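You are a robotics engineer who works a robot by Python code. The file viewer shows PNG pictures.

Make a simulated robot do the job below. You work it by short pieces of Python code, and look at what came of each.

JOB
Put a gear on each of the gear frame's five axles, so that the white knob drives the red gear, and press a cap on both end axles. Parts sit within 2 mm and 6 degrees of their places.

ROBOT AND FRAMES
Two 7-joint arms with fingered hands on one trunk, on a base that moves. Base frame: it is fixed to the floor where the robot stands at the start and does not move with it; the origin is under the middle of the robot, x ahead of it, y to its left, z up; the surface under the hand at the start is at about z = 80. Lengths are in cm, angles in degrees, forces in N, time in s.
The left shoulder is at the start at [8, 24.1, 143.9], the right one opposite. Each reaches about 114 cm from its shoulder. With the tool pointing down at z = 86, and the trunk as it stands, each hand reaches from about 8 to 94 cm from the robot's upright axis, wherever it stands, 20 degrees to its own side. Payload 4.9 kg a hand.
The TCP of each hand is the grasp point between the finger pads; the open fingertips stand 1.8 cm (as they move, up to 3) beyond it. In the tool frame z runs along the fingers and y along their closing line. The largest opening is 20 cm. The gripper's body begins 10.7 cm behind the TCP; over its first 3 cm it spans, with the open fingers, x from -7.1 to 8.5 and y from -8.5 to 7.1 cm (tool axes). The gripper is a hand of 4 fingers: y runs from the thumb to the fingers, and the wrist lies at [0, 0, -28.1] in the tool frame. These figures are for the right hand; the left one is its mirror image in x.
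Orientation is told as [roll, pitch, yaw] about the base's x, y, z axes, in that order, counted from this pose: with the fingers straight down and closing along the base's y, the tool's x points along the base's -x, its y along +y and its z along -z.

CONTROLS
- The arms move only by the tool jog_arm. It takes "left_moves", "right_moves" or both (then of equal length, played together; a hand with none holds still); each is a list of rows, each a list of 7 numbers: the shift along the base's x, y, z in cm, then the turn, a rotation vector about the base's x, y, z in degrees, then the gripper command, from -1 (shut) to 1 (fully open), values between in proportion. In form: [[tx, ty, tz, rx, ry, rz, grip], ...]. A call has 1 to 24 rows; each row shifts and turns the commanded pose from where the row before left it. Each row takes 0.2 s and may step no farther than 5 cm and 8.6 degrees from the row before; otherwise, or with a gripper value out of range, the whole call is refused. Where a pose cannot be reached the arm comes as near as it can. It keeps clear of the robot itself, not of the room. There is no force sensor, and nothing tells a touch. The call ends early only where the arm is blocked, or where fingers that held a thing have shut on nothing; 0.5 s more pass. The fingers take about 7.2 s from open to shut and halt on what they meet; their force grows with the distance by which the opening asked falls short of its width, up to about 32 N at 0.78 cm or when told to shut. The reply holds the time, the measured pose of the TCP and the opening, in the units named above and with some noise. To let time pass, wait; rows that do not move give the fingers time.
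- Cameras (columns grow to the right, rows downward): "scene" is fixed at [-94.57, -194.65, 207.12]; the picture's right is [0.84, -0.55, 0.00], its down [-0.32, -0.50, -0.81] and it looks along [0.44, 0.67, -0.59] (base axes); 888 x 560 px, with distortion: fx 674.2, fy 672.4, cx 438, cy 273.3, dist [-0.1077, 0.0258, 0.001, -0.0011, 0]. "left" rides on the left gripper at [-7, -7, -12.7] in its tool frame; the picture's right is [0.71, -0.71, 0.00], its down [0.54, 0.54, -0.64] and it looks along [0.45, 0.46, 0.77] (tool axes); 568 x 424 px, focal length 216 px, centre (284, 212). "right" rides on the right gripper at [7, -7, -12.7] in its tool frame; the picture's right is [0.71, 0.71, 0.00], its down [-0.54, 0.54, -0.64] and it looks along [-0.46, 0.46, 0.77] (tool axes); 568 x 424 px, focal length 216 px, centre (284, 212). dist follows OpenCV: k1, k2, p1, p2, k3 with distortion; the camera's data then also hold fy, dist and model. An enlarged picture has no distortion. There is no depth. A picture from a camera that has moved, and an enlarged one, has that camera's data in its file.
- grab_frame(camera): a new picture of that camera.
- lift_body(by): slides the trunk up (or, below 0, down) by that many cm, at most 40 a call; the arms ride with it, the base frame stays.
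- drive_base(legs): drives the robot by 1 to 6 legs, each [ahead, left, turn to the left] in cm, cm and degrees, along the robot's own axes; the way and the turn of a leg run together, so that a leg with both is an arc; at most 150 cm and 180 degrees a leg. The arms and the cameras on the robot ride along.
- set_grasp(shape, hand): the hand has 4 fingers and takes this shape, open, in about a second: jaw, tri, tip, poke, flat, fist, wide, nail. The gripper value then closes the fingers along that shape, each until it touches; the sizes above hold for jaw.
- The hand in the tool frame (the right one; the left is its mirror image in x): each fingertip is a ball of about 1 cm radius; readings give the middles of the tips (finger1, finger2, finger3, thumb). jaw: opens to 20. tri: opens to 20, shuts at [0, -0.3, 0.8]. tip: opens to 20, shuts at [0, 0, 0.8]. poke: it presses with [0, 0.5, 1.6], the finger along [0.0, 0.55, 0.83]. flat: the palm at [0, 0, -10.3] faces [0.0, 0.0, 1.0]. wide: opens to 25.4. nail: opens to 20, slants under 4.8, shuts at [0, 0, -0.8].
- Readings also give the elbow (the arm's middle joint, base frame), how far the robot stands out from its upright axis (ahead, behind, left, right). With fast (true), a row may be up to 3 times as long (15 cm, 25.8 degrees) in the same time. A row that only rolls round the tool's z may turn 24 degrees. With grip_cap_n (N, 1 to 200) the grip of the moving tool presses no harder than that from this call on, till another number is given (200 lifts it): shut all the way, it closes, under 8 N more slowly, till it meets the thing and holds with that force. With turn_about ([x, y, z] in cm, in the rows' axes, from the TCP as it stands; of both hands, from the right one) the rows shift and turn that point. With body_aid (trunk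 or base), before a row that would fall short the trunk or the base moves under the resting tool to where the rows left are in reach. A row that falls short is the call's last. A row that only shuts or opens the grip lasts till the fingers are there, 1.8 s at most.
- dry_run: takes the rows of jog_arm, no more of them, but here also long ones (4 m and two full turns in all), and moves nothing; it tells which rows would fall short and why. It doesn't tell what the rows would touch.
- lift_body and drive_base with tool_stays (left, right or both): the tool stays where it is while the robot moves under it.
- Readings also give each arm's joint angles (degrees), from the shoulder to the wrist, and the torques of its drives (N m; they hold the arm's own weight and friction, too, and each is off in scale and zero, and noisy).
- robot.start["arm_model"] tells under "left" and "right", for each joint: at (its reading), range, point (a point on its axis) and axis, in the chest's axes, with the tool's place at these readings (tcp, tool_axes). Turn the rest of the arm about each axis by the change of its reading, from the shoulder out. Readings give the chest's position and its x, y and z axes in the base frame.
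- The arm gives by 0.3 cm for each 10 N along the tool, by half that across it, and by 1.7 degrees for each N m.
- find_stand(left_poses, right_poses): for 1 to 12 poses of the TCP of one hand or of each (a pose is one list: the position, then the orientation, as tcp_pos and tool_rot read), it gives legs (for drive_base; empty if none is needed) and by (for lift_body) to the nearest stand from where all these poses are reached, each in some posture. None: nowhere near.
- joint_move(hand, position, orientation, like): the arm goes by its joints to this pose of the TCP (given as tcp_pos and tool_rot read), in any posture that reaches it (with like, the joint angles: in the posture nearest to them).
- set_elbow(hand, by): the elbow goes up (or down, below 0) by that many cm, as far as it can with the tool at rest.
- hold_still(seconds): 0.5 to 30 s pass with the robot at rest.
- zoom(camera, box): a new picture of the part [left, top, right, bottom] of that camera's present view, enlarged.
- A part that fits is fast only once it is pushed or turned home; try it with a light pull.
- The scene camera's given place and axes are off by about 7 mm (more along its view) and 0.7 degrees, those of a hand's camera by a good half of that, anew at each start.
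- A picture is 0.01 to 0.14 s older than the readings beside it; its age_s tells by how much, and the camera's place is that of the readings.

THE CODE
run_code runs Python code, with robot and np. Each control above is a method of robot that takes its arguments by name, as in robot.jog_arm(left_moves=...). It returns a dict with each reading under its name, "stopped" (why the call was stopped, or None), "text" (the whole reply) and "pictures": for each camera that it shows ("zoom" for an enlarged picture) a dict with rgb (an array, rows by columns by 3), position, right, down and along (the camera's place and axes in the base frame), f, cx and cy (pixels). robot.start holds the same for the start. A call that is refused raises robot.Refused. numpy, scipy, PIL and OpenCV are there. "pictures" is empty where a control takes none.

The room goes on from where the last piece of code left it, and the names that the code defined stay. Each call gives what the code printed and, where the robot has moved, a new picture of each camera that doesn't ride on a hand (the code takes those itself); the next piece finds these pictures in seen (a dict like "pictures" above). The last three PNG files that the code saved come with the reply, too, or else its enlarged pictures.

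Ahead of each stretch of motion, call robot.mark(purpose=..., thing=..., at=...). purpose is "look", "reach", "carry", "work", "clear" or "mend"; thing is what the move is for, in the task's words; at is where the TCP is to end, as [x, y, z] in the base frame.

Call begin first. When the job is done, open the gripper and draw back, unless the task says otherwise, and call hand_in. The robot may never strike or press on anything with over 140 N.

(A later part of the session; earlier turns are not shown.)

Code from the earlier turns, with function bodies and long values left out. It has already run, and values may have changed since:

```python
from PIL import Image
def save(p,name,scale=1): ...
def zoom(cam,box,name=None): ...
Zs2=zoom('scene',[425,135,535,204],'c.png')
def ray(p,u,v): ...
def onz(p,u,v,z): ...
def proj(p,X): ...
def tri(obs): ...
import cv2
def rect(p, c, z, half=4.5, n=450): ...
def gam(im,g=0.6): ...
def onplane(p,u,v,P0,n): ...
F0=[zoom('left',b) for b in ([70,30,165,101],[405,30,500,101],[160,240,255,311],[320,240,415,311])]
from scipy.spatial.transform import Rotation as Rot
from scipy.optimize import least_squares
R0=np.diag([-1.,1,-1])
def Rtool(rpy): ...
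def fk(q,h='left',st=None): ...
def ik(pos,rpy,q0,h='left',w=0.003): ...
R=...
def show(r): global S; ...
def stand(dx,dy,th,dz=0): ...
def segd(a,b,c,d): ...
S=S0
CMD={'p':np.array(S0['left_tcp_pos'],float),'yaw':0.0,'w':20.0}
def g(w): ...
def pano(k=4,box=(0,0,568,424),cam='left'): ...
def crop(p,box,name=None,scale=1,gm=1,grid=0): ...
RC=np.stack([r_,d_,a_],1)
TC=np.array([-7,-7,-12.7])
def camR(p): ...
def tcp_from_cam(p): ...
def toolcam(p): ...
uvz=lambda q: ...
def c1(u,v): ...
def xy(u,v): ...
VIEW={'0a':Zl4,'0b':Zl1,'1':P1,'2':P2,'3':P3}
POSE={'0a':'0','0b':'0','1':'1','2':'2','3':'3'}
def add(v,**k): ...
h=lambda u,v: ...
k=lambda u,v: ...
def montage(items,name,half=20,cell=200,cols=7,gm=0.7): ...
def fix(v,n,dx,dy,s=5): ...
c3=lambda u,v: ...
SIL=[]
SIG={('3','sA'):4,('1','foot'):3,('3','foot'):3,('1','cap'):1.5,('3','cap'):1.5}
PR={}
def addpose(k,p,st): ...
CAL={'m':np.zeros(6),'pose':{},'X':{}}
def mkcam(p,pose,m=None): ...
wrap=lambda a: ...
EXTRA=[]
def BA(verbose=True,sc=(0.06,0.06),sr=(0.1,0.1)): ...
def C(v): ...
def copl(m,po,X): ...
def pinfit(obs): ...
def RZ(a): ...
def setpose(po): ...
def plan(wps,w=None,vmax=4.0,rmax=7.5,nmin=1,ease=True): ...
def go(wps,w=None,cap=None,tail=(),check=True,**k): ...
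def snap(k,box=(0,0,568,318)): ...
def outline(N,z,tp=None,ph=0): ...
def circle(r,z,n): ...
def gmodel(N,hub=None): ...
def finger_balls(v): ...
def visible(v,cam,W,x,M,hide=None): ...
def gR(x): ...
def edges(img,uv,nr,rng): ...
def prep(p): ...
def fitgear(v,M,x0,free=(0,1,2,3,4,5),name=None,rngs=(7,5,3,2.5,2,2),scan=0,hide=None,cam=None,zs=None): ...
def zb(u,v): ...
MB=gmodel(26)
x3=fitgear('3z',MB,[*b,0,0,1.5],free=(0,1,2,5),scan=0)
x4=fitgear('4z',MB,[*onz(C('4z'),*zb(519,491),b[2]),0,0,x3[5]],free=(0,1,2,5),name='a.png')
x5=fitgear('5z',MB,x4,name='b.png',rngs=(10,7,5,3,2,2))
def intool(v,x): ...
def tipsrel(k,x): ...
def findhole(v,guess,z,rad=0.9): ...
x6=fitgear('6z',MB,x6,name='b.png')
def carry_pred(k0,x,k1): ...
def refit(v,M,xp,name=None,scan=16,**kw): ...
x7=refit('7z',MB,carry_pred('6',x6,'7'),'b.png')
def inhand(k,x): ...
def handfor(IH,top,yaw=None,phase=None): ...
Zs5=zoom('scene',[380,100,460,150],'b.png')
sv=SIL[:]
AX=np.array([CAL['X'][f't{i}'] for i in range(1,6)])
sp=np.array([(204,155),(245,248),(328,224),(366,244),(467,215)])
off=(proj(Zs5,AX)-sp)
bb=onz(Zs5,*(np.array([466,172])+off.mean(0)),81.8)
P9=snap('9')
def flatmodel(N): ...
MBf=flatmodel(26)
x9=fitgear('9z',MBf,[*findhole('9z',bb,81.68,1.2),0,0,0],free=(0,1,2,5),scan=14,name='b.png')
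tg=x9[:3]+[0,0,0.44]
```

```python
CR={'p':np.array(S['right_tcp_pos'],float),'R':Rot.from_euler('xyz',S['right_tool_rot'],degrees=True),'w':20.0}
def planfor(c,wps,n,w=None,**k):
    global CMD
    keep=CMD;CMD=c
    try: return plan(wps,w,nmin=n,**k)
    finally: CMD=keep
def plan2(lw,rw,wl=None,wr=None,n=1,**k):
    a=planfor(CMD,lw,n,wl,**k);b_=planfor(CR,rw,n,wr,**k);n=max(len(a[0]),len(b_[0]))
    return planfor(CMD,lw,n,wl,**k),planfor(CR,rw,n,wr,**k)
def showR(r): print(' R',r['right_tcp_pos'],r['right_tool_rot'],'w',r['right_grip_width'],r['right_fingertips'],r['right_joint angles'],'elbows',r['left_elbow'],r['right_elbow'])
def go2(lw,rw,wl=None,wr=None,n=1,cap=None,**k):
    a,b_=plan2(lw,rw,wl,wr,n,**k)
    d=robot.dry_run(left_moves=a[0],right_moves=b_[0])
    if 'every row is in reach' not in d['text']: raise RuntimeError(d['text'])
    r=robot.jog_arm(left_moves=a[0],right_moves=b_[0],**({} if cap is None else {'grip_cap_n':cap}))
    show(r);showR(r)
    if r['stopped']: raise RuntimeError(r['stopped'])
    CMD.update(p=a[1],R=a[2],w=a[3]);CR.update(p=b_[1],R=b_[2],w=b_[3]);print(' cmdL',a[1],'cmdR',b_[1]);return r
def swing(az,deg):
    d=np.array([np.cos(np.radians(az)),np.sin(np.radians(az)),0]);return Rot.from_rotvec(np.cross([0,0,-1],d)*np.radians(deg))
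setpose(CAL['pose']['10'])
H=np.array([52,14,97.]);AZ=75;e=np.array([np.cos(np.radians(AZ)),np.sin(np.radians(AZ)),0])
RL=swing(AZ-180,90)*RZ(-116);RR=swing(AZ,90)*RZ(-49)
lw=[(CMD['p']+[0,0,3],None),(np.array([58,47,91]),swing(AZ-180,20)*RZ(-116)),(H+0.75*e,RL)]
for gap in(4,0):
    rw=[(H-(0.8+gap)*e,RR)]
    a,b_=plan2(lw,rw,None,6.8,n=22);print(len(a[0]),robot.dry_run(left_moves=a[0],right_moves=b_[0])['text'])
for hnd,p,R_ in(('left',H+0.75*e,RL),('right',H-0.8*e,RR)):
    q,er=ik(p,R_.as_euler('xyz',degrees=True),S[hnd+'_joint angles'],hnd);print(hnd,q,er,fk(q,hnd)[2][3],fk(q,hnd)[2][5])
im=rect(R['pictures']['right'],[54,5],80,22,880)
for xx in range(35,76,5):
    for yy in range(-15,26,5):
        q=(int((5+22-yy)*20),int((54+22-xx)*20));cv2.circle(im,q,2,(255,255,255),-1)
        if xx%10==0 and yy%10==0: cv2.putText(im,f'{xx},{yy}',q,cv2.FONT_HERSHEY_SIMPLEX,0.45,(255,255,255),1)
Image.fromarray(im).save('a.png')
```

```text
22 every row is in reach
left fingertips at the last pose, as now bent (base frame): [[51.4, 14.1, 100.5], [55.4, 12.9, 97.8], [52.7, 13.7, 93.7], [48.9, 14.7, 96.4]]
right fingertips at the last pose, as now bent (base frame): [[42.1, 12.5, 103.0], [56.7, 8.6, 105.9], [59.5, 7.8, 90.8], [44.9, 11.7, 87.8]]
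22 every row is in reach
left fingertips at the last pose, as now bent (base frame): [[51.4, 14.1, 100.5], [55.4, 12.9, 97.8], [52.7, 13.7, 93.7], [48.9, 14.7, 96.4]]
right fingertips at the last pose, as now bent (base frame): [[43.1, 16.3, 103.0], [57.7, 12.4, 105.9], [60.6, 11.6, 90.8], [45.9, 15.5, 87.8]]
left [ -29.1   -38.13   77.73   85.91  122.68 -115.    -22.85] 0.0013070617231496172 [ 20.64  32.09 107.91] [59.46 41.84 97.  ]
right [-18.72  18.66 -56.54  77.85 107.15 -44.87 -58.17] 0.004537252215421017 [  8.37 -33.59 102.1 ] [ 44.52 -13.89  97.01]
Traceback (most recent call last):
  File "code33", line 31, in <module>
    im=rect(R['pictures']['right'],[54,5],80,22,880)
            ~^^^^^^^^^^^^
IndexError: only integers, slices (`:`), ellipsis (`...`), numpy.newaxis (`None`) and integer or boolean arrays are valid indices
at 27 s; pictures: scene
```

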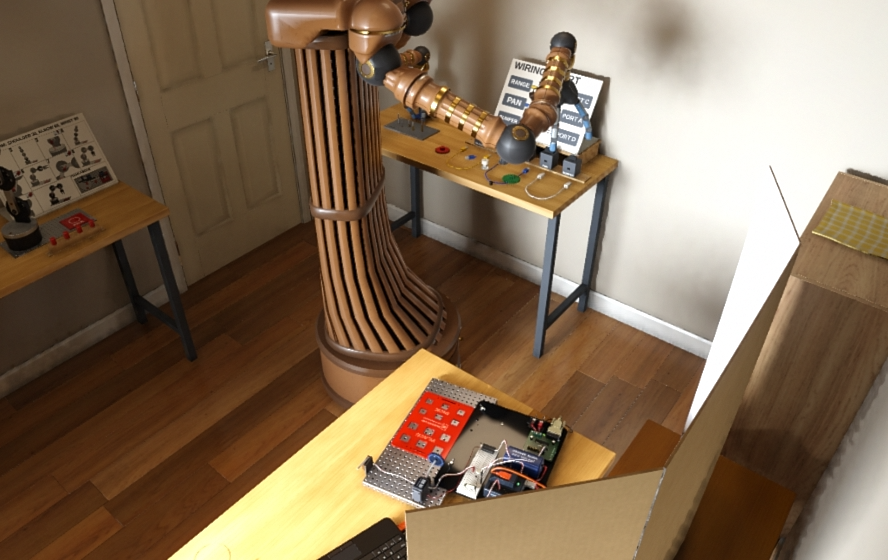

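```python
H=np.array([52,14,96.]);AZ=82;e=np.array([np.cos(np.radians(AZ)),np.sin(np.radians(AZ)),0])
RL=swing(AZ-180,90)*RZ(-116);RR=swing(AZ,90)*RZ(-35)
robot.mark(purpose='mend',thing='blue gear',at=[float(a) for a in H+0.75*e])
lw=[(CMD['p']+[0,0,4],None),(np.array([58.5,47,92]),swing(AZ-180,20)*RZ(-116)),(H+0.75*e,RL)]
r=go2(lw,[(H-4.8*e,RR)],None,6.8,n=22)
P11=snap('11');crop(P11,(0,0,2272,1300),'a.png',0.6,0.8)
Q11=pano(4,(0,0,568,318),cam='right');crop(Q11,(0,0,2272,1300),'b.png',0.6,0.8)
Zs6=zoom('scene',[420,80,520,143],'c.png')
```

```text
t 32.7 stopped None | L [52.36, 14.65, 96.15] [90.0, -71.5, 172.4] w 5.14 
 tips [[-3.47, 0.05, 0.76], [0.0, 3.42, 0.8], [3.43, 0.02, 0.77], [0.01, -3.38, 0.8]] 
 q [-26.6, -46.6, 67.2, 88.0, 130.4, -102.5, -36.9] tau [-0.61, -20.63, 6.8, 5.89, 2.01, -0.77, 0.33]
 R [51.22, 9.07, 96.14] [89.9, 27.1, -7.9] w 6.84 [[4.46, 0.02, 0.78], [-0.03, 4.44, 0.8], [-4.4, -0.01, 0.84], [0.03, -4.43, 0.83]] [-10.9, 23.7, -65.1, 74.6, 114.9, -53.3, -68.6] elbows [17.76, 35.78, 111.63] [10.78, -37.46, 103.45]
 cmdL [52.1  14.74 96.  ] cmdR [51.33  9.25 96.  ]
view 11 pose [ 52.32  14.6   96.    89.89 -71.51 172.5 ]
at 33 s; pictures: scene, a.png, b.png, c.png
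```

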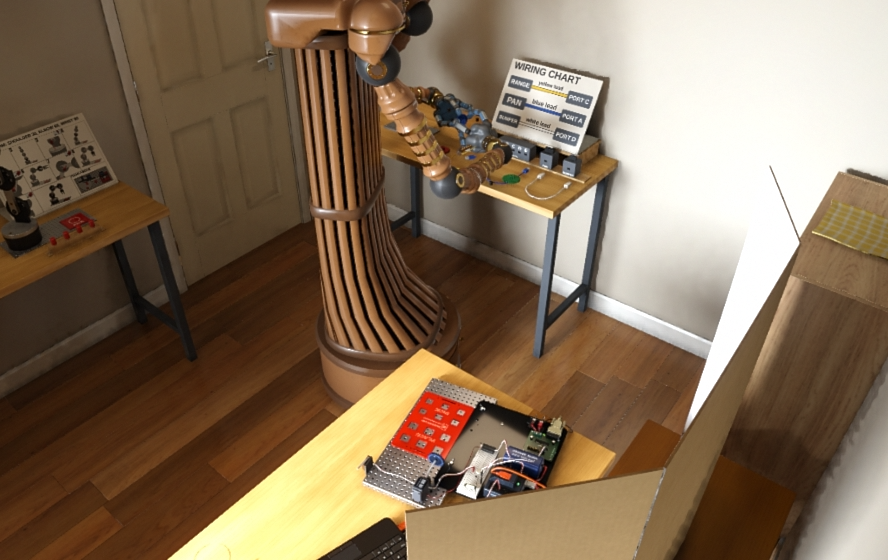

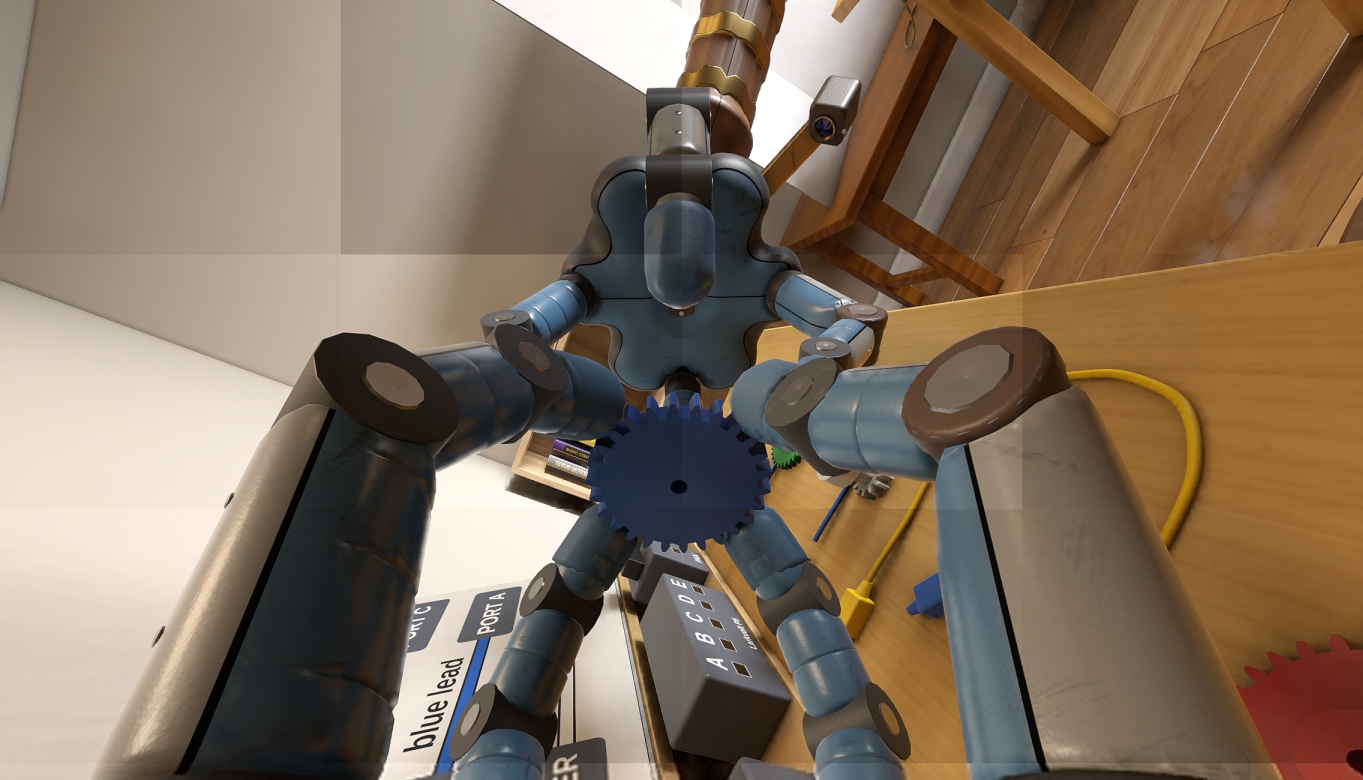

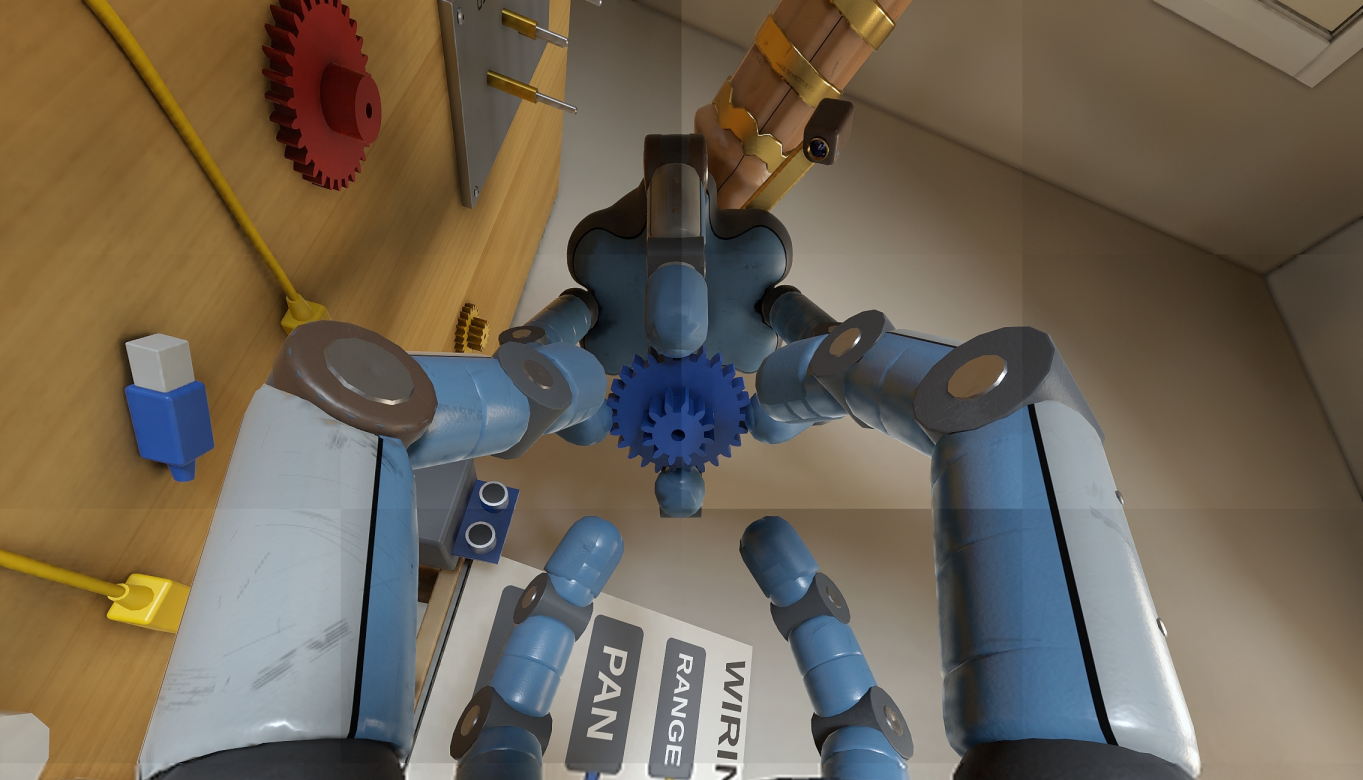

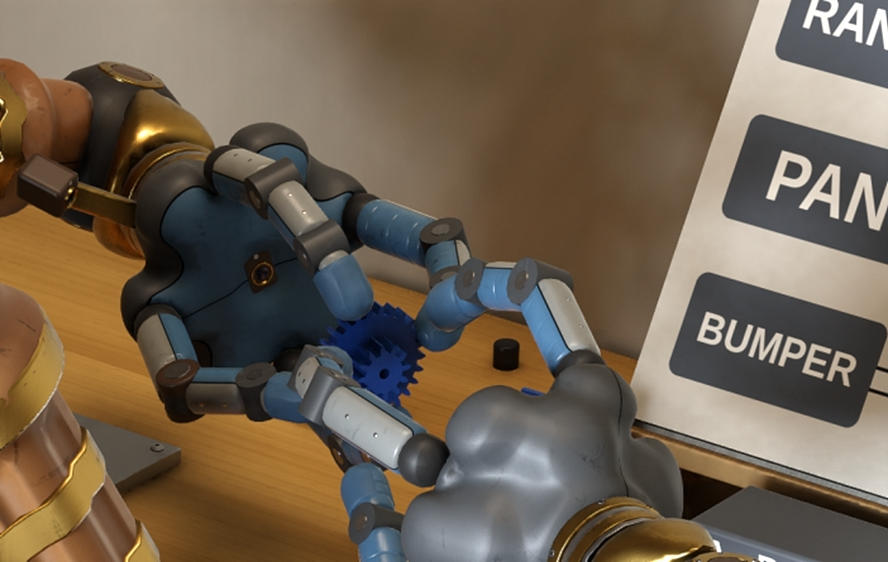

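```python
Qz=zoom('right',[212,100,356,222]);crop(Qz,(0,0,568,424),'a.png',2.4,0.7)
Mx=np.diag([-1.,1,1]);RCr=np.stack([-Mx@RC[:,0],Mx@RC[:,1],Mx@RC[:,2]],1);TCr=Mx@TC
def mkcamR(p,pose,m):
    R_=Rtool(pose[3:]);Rc=R_@Rot.from_rotvec(np.radians(m[3:])).as_matrix()@RCr
    q=dict(p);q.update(position=pose[:3]+R_@(TCr+m[:3]),right=Rc[:,0],down=Rc[:,1],along=Rc[:,2]);return q
def ballpts(cam,c,dirv,R_=1.05,n=60,cmin=0.05):
    o=cam['position'];d=c-o;L=np.linalg.norm(d);d/=L;a=np.cross(d,[0.3,0.5,0.1]);a/=np.linalg.norm(a);b_=np.cross(d,a)
    t=np.arange(n)*2*np.pi/n;N=np.sqrt(1-(R_/L)**2)*(np.cos(t)[:,None]*a+np.sin(t)[:,None]*b_)-d*R_/L
    N=N[N@dirv>cmin];uv=proj(cam,c+R_*N);nr=proj(cam,c+1.01*R_*N)-uv
    return uv,nr/np.linalg.norm(nr,axis=1)[:,None]
def raydist(cam,uv,c):
    D=cam['along']+np.outer(uv[:,0]-cam['cx'],cam['right'])/cam['f']+np.outer(uv[:,1]-cam['cy'],cam['down'])/cam['f'];D/=np.linalg.norm(D,axis=1)[:,None]
    return np.linalg.norm(np.cross(c-cam['position'],D),axis=1)
def calmount(mk,p,rho,m0):
    m=np.array(m0,float);img=prep(p);E=[np.array(a,float) for a in([1,0,0],[0,1,0],[-1,0,0],[0,-1,0])]
    for rng in(14,9,5,4,3):
        cam=mk(p,np.zeros(6),m);T=[]
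        for e_ in E:
            c=R0@(rho*e_+[0,0,.8]);uv,nr=ballpts(cam,c,R0@(-0.65*e_+[0,0,.76]));d,G=edges(img,uv,nr,rng);T.append((uv+nr*d[:,None],c))
        f=lambda y:np.r_[np.concatenate([(raydist(mk(p,np.zeros(6),y),uv,c)-1.055)/0.04 for uv,c in T]),y[3:]/0.1]
        s=least_squares(f,m,loss='soft_l1');m=s.x
    print('mount',m,np.median(abs(s.fun)));return m
mR=calmount(mkcamR,Q11,4.42,np.zeros(6))
_=calmount(mkcam,P9,4.38,CAL['m'])
camR_=mkcamR(Qz,np.zeros(6),mR)
h0=onz(mkcamR(Q11,np.zeros(6),mR),678/.6,435/.6,-3.3);print(h0)
xr=fitgear(None,MB,[*h0,0,0,0],cam=camR_,free=(0,1,2,5),scan=180);xr=fitgear(None,MB,xr,cam=camR_,name='b.png')
xl=fitgear(None,MBf,[*onz(mkcam(P11,np.zeros(6)),679/.6,487/.6,-0.35),0,0,0],cam=mkcam(P11,np.zeros(6)),scan=14,name='c.png')
Rr=Rot.from_euler('xyz',S['right_tool_rot'],degrees=True);Rl=Rot.from_euler('xyz',S['left_tool_rot'],degrees=True)
print('by readings',Rr.inv().apply(CAL['pose']['11'][:3]+Rl.apply(xl[:3]+gR(xl).apply([0,0,-2]))-S['right_tcp_pos']))
```

```text
mount [-0.11  0.13  0.22 -0.01 -0.02  0.08] 0.36481607935598404
mount [ 0.57  0.42  0.96 -0.01  0.    0.2 ] 0.32093771751962596
[ 0.14 -0.04 -3.3 ]
fit None [0.367, 0.194, -3.811, 0.0, 0.0, -57.929] sd [0.008, 0.008, 0.018, 0.065] n 390 med 0.35
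fit None [0.361, 0.184, -3.782, -0.325, 0.909, -57.796] sd [0.007, 0.007, 0.016, 0.11, 0.109, 0.065] n 390 med 0.22
fit None [-0.044, 0.059, -0.338, 0.005, -0.144, -0.291] sd [0.006, 0.006, 0.012, 0.11, 0.11, 0.051] n 282 med 0.33
by readings [ 0.44  0.06 -3.29]
at 33 s; pictures: a.png, b.png, c.png
```

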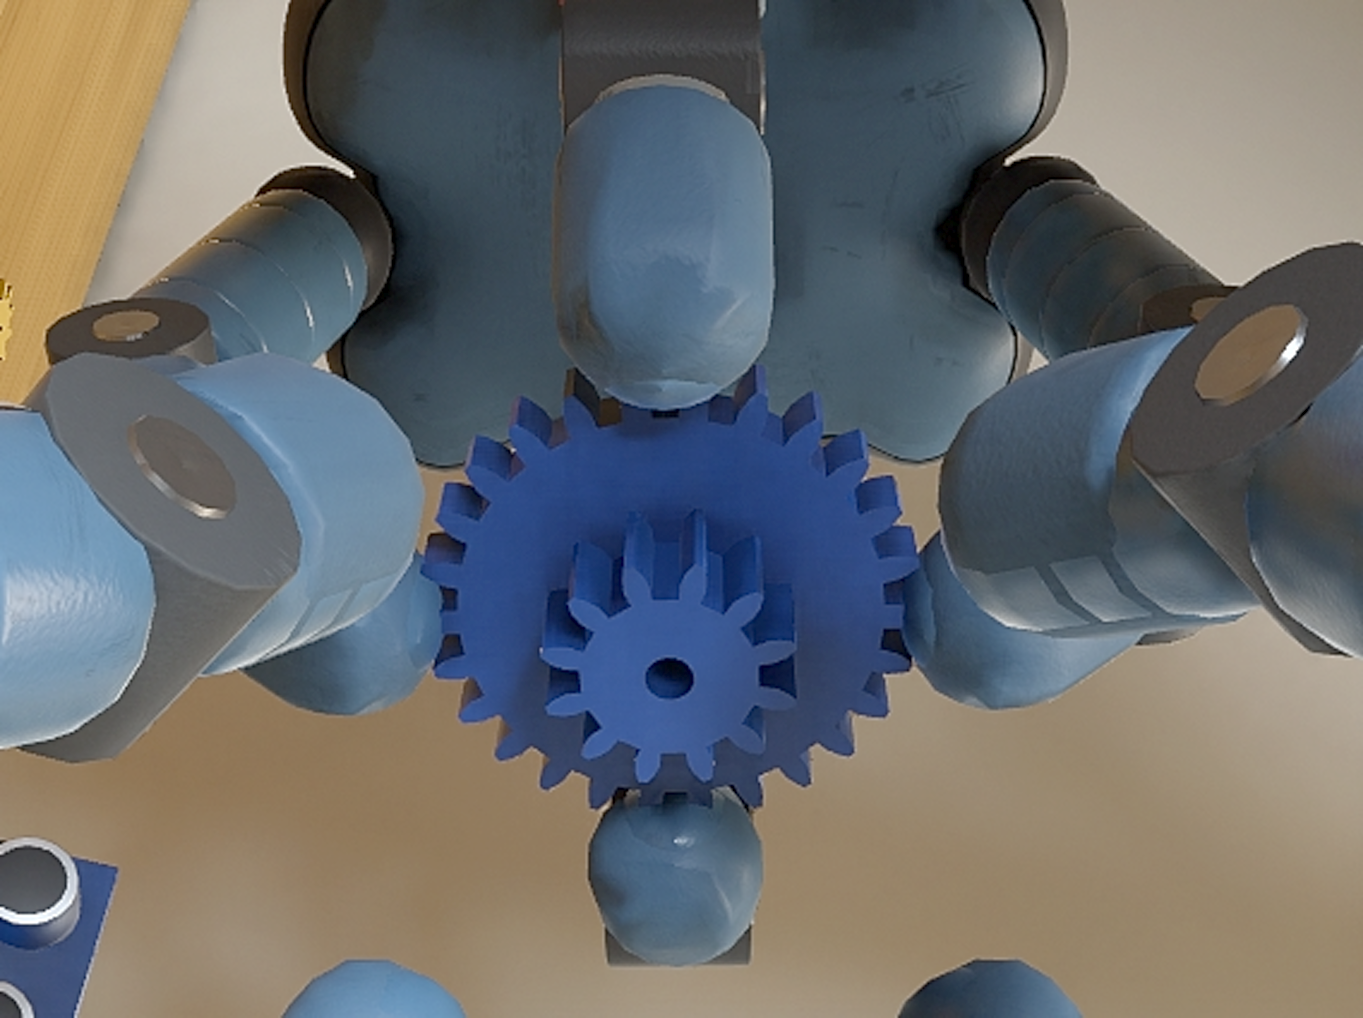

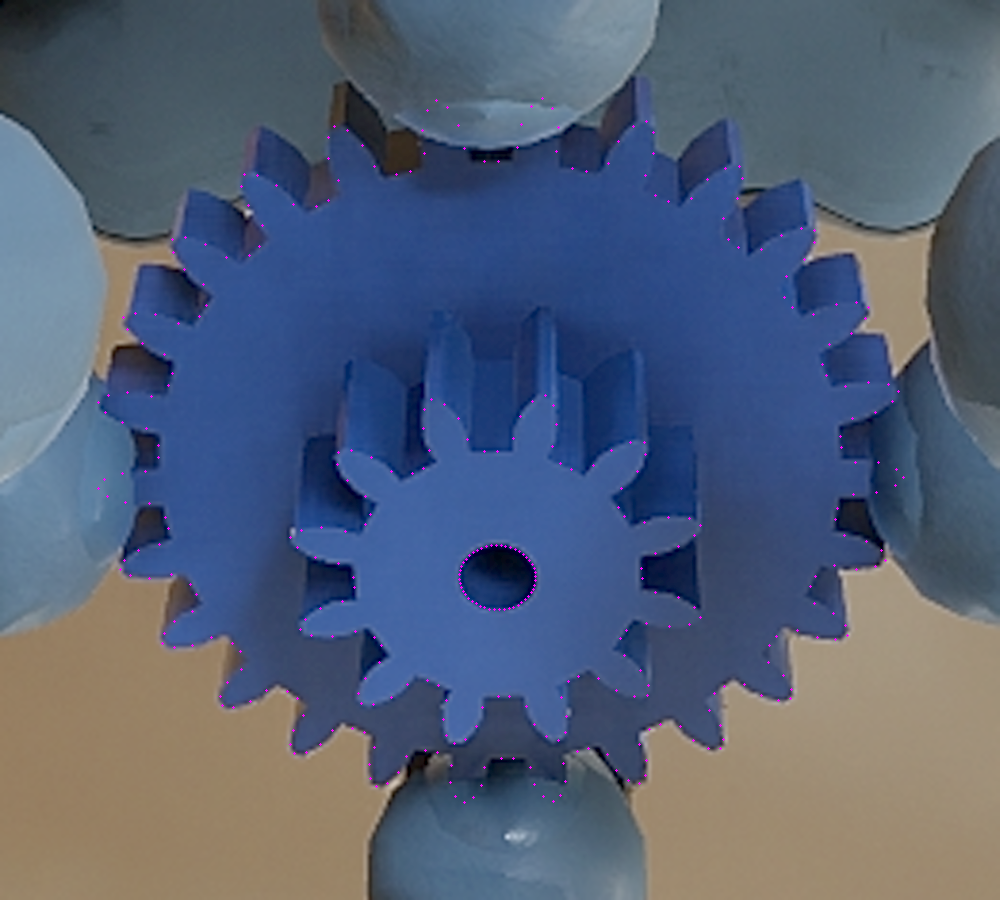

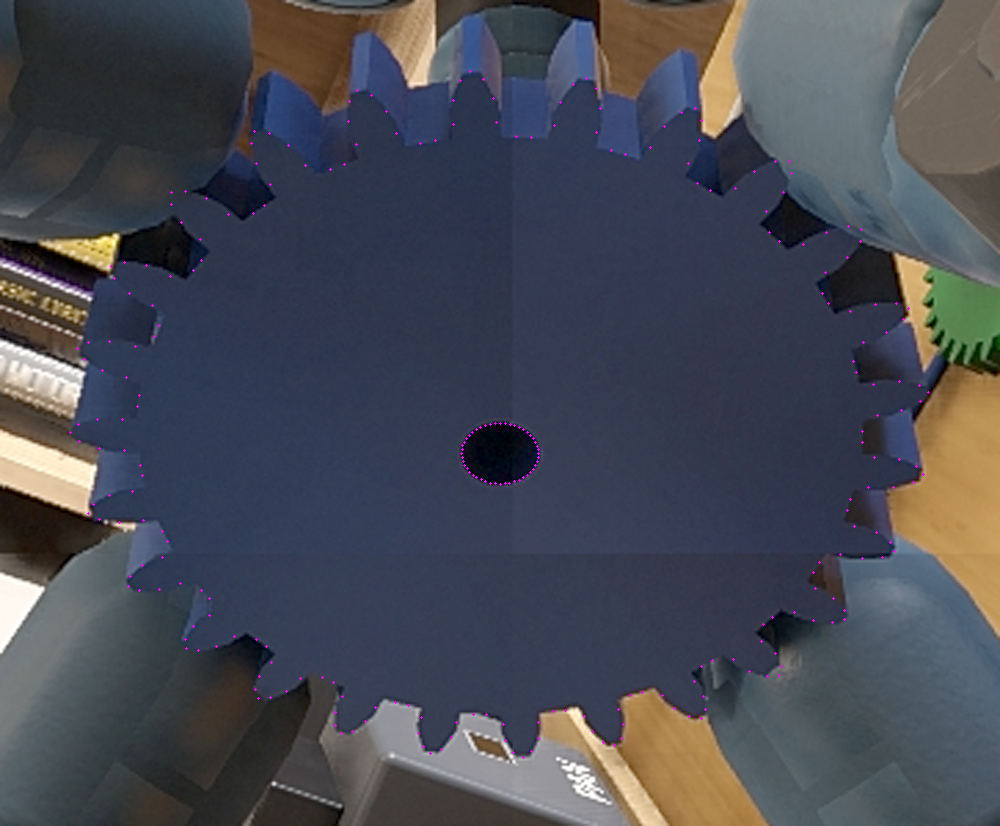

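```python
for v,x,M_ in(('9',x9,MBf),): pass
add('10',)
m_old=CAL['m'].copy();SILold=SIL[:];SIL[:]=[]
los=np.array([7,7,13.5]);los/=np.linalg.norm(los)
def mprior(m,po,X):
    d=m[:3]-m_old[:3];al=d@los
    return np.r_[(d-al*los)/0.03,(al+0.27)/0.1]
EXTRA[:]=[copl,mprior]
for kk in('10','11'): PRk=PR.pop(kk)
V10={kk:VIEW.pop(kk) for kk in('10','10z','11','11z')};pose11=CAL['pose']['11'].copy()
SIG[('9','sA')]=1.5;SIG[('9','sD')]=1.5
BA()
mR2=mR.copy();mR2[:3]-=Mx@los*((np.array([0.57,0.42,0.96])-CAL['m'][:3])@los)
cR=mkcamR(Qz,np.zeros(6),mR2);xr2=fitgear(None,MB,np.r_[xr[:3]+cR['position']-camR_['position'],xr[3:]],cam=cR)
cL=mkcam(P11,np.zeros(6));xl2=fitgear(None,MBf,np.r_[xl[:3]+R0@(CAL['m']-m_old)[:3],xl[3:]],cam=cL)
byr=Rr.inv().apply(pose11[:3]+Rl.apply(xl2[:3]+gR(xl2).apply([0,0,-2]))-S['right_tcp_pos']);print('by readings',byr)
```

```text
mount [ 0.31  0.19  0.47 -0.03  0.11  0.09] sd [0.04 0.04 0.07 0.06 0.08 0.09] rb 1.0 cost 52.7 dof 151
  res 0b sC [-1.15  0.98]
0 [ 46.53  35.83 115.5   -0.     0.06   0.04] d_cam [ 0.03 -0.03  0.02] [ 0.02  0.02 -0.02] d_read [-0.2   0.08 -0.07]
1 [ 54.86  42.12  99.03   0.05   0.19 -89.83] d_cam [-0.    0.03  0.02] [-0.05 -0.02 -0.01] d_read [ 0.01 -0.03 -0.08]
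2 [ 55.77  40.78  99.07  -0.06   0.2  -91.32] d_cam [ 0.    0.04 -0.06] [ 0.02 -0.01  0.  ] d_read [ 0.14 -0.09 -0.01]
3 [  72.1    29.63   87.99   -0.02    0.28 -116.02] d_cam [-0.    0.03 -0.01] [-0.03 -0.03  0.  ] d_read [ 0.03 -0.08 -0.07]
4 [  77.11   28.14   84.49    3.57   -3.51 -116.49] d_cam [0.01 0.03 0.11] [-0.06 -0.08  0.02] d_read [ 0.02 -0.09 -0.12]
5 [  77.15   27.79   82.63    3.62   -3.42 -116.51] d_cam [0.07 0.1  0.08] [-0.01 -0.01 -0.02] d_read [-0.05  0.02 -0.04]
6 [  77.2    27.62   82.54    3.41   -3.73 -116.56] d_cam [-0.09  0.05  0.01] [-0.05  0.08 -0.03] d_read [-0.12 -0.1  -0.09]
7 [  75.6    29.93   83.57    3.57   -3.75 -116.53] d_cam [ 0.04 -0.13  0.07] [-0.01 -0.02 -0.02] d_read [ 0.05 -0.15 -0.06]
8 [  52.08   50.32   90.88    0.9    -2.84 -100.22] d_cam [-0.04 -0.05  0.12] [ 0.04 -0.02  0.04] d_read [ 0.02 -0.02 -0.05]
9 [  58.81   55.3    84.65   -0.01   -0.22 -115.65] d_cam [ 0.    0.17 -0.09] [ 0.   -0.01  0.01] d_read [-0.02 -0.1  -0.05]
t1 [46.22 55.36 85.78] [0.05 0.08 0.13] uv 61.52 37.63
t2 [45.79 51.6  83.22] [0.05 0.06 0.11] uv 59.91 34.2
t3 [48.7  49.83 84.21] [0.05 0.05 0.1 ] uv 62.1 31.6
t4 [47.79 45.3  85.21] [0.04 0.04 0.09] uv 59.78 27.6
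t5 [50.68 42.25 86.84] [0.04 0.04 0.09] uv 61.55 23.78
sD [50.31 59.78 81.07] [0.06 0.07 0.09] uv 66.81 40.5
sA [57.06 39.72 81.07] [0.04 0.04 0.09] uv 66.78 19.34
sB [47.03 36.35 81.07] [0.04 0.04 0.09] uv 56.2 19.36
sC [40.26 56.42 81.07] [0.06 0.07 0.09] uv 56.21 40.54
cA [58.12 39.19 80.85] [0.06 0.04 0.12] uv 67.62 18.5
cB [46.46 35.29 80.85] [0.04 0.05 0.12] uv 55.32 18.54
cC [39.17 56.93 80.85] [0.07 0.09 0.12] uv 55.35 41.37
s1 [64.05 23.71 81.07] [0.04 0.04 0.09] uv 68.27 1.94
s3 [85.94 24.07 87.32] [0.13 0.06 0.11] uv 89.12 -4.74
blue [77.03 27.54 81.99] [0.06 0.04 0.1 ] uv 81.79 1.4
foot [88.41 24.57 80.22] [0.28 0.11 0.21] uv 91.62 -5.06
cap [79.43 40.2  80.95] [0.13 0.09 0.15] uv 88.13 12.63
yel [68.66 39.33 81.99] [0.05 0.04 0.09] uv 77.65 15.26
s2 [72.67 19.61 87.34] [0.06 0.05 0.09] uv 75.13 -4.71
ch [70.19 18.37 87.7 ] [0.05 0.05 0.09] uv 72.38 -5.09
fit None [0.111, -0.066, -3.3, -0.325, 0.909, -57.796] sd [0.007, 0.007, 0.016, 0.11, 0.109, 0.065] n 390 med 0.22
fit None [0.046, -0.051, -0.071, 0.065, 0.012, -0.277] sd [0.006, 0.006, 0.012, 0.11, 0.11, 0.051] n 282 med 0.33
by readings [ 0.3   0.04 -3.56]
at 33 s; pictures: none, as the robot has not moved
```

```python
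def goR(wps,w=None,cap=None,tail=(),**k):
    rows,p,R_,w=planfor(CR,wps,k.pop('nmin',1),w,**k)
    for tw in tail: rows.append([0,0,0,0,0,0,g(tw)]);w=tw
    d=robot.dry_run(right_moves=rows)
    if 'every row is in reach' not in d['text']: raise RuntimeError(d['text'])
    r=robot.jog_arm(right_moves=rows,**({} if cap is None else {'grip_cap_n':cap}));show(r);showR(r)
    if r['stopped']: raise RuntimeError(r['stopped'])
    CR.update(p=p,R=R_,w=w);print(' cmdR',p);return r
tg=CR['p']+Rr.apply([0.17,-0.03,-4.2])
robot.mark(purpose='mend',thing='blue gear',at=[float(a) for a in tg])
r=goR([(tg-2*e,None,6.4),(tg,None,6.2)],vmax=[1.2,0.8],cap=10)
Qz2=zoom('right',[212,125,356,247]);crop(Qz2,(0,0,568,424),'a.png',2.4,0.7)
mR3=mR2.copy();mR3[:3]+=Mx@los*0.1
xr3=fitgear(None,MB,np.r_[-0.05,-0.05,0.8,xr[3:]],cam=mkcamR(Qz2,np.zeros(6),mR3),rngs=(12,9,7,5,3,2,2),name='b.png')
```

```text
t 34.4 stopped None | L [52.36, 14.66, 96.15] [89.9, -71.5, 172.4] w 5.18 
 tips [[-3.51, 0.19, 0.71], [0.0, 3.42, 0.8], [3.43, 0.02, 0.77], [0.01, -3.38, 0.8]] 
 q [-26.6, -46.6, 67.1, 88.0, 130.4, -102.5, -36.9] tau [-0.2, -20.36, 6.67, 5.85, 2.04, -0.75, 0.31]
 R [51.92, 13.27, 96.03] [89.9, 27.1, -7.9] w 6.13 [[4.1, -0.05, 0.79], [-0.06, 4.12, 0.8], [-4.01, 0.01, 0.81], [0.0, -4.1, 0.79]] [-18.9, 25.6, -62.2, 71.0, 117.7, -49.5, -70.6] elbows [17.76, 35.78, 111.63] [13.15, -35.38, 104.2]
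 cmdR [52.04 13.39 95.89]
fit None [0.041, 0.058, 0.922, -0.552, 0.335, -58.203] sd [0.006, 0.006, 0.011, 0.09, 0.091, 0.057] n 370 med 0.24
at 34 s; pictures: scene, a.png, b.png
```

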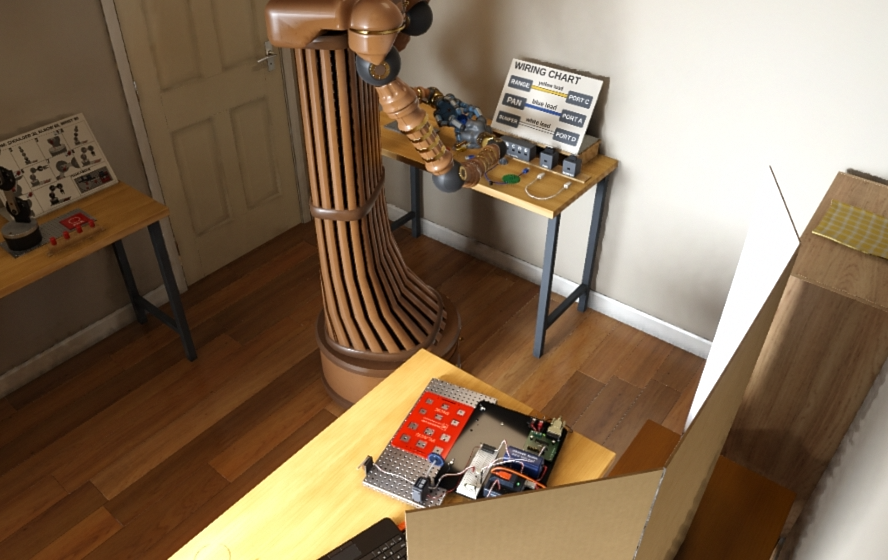

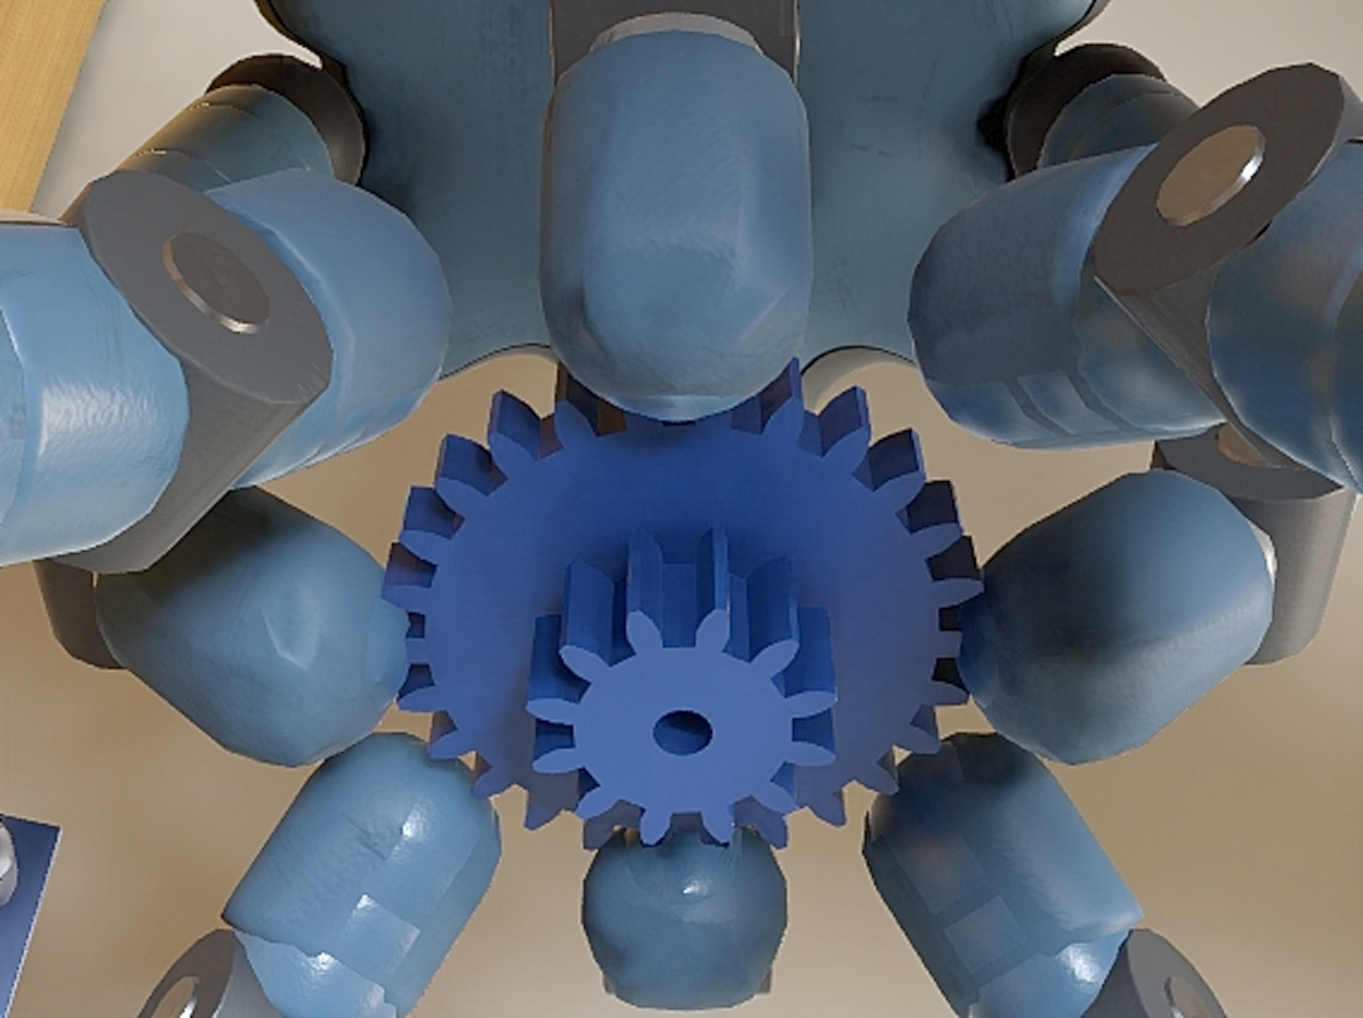

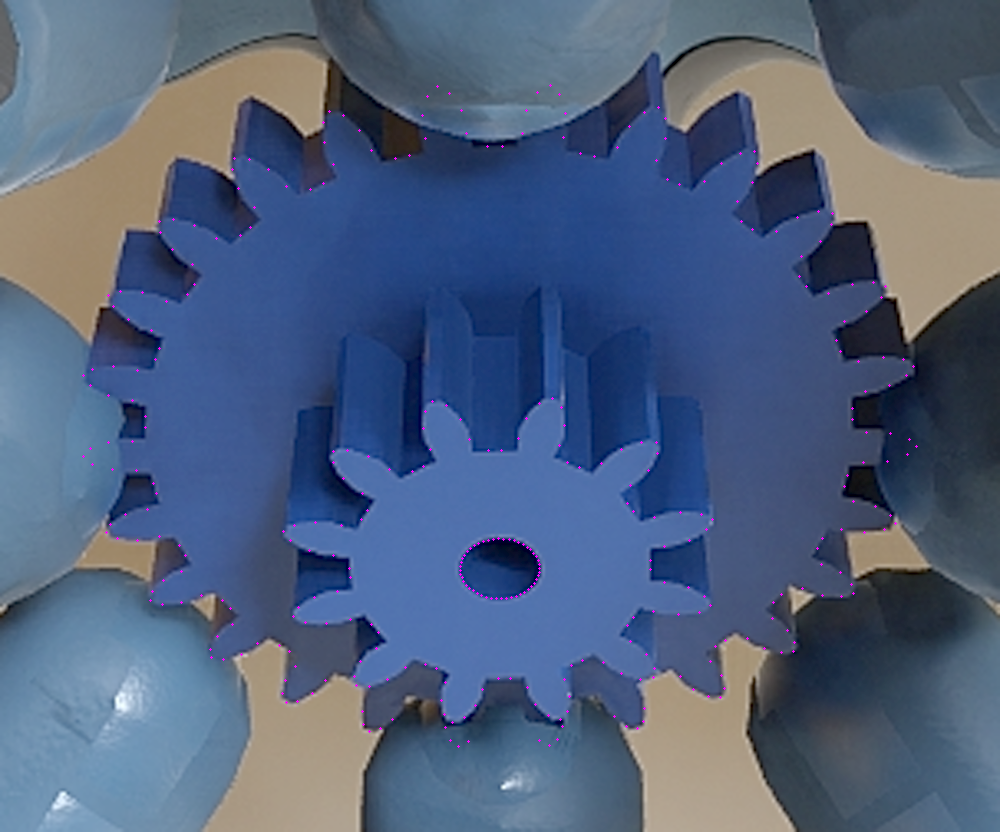

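```python
r=goR([(CR['p']-0.17*e,None)],tail=(0,),cap=10)
Qz3=zoom('right',[212,125,356,247]);crop(Qz3,(0,0,568,424),'a.png',2.4,0.7)
xr4=fitgear(None,MB,xr3-[0,0,0.15,0,0,0],cam=mkcamR(Qz3,np.zeros(6),mR3),rngs=(12,9,7,5,3,2,2))
Lz=zoom('left',[212,125,356,247]);crop(Lz,(0,0,568,424),'b.png',2.4,0.7)
im=np.maximum(rect(Zs2,[54,8],80.3,18,900),0)
for xx in range(40,71,5):
    for yy in range(-10,26,5):
        q=(int((8+18-yy)*25),int((54+18-xx)*25));cv2.circle(im,q,2,(255,255,255),-1)
        if xx%10==0 and yy%10==0: cv2.putText(im,f'{xx},{yy}',q,cv2.FONT_HERSHEY_SIMPLEX,0.45,(255,255,255),1)
Image.fromarray(im).save('c.png')
```

```text
t 35.9 stopped None | L [52.35, 14.64, 96.14] [89.9, -71.5, 172.4] w 5.19 
 tips [[-3.46, -0.02, 0.71], [0.0, 3.42, 0.8], [3.43, 0.02, 0.77], [-0.03, -3.48, 0.78]] 
 q [-26.6, -46.6, 67.1, 88.1, 130.4, -102.5, -36.9] tau [-0.11, -20.08, 6.9, 5.39, 2.2, -0.57, 0.38]
 R [51.9, 13.07, 96.02] [89.9, 27.3, -7.8] w 5.05 [[3.51, -0.03, 0.87], [-0.03, 3.7, 0.86], [-3.46, 0.0, 0.79], [0.07, -3.26, 0.79]] [-18.7, 25.6, -62.2, 71.1, 117.6, -49.6, -70.5] elbows [17.76, 35.78, 111.63] [12.76, -35.62, 104.2]
 cmdR [52.02 13.22 95.89]
fit None [-0.018, 0.052, 0.839, -0.708, 0.868, -57.53] sd [0.006, 0.006, 0.011, 0.094, 0.1, 0.066] n 370 med 0.24
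at 36 s; pictures: scene, a.png, b.png, c.png
```

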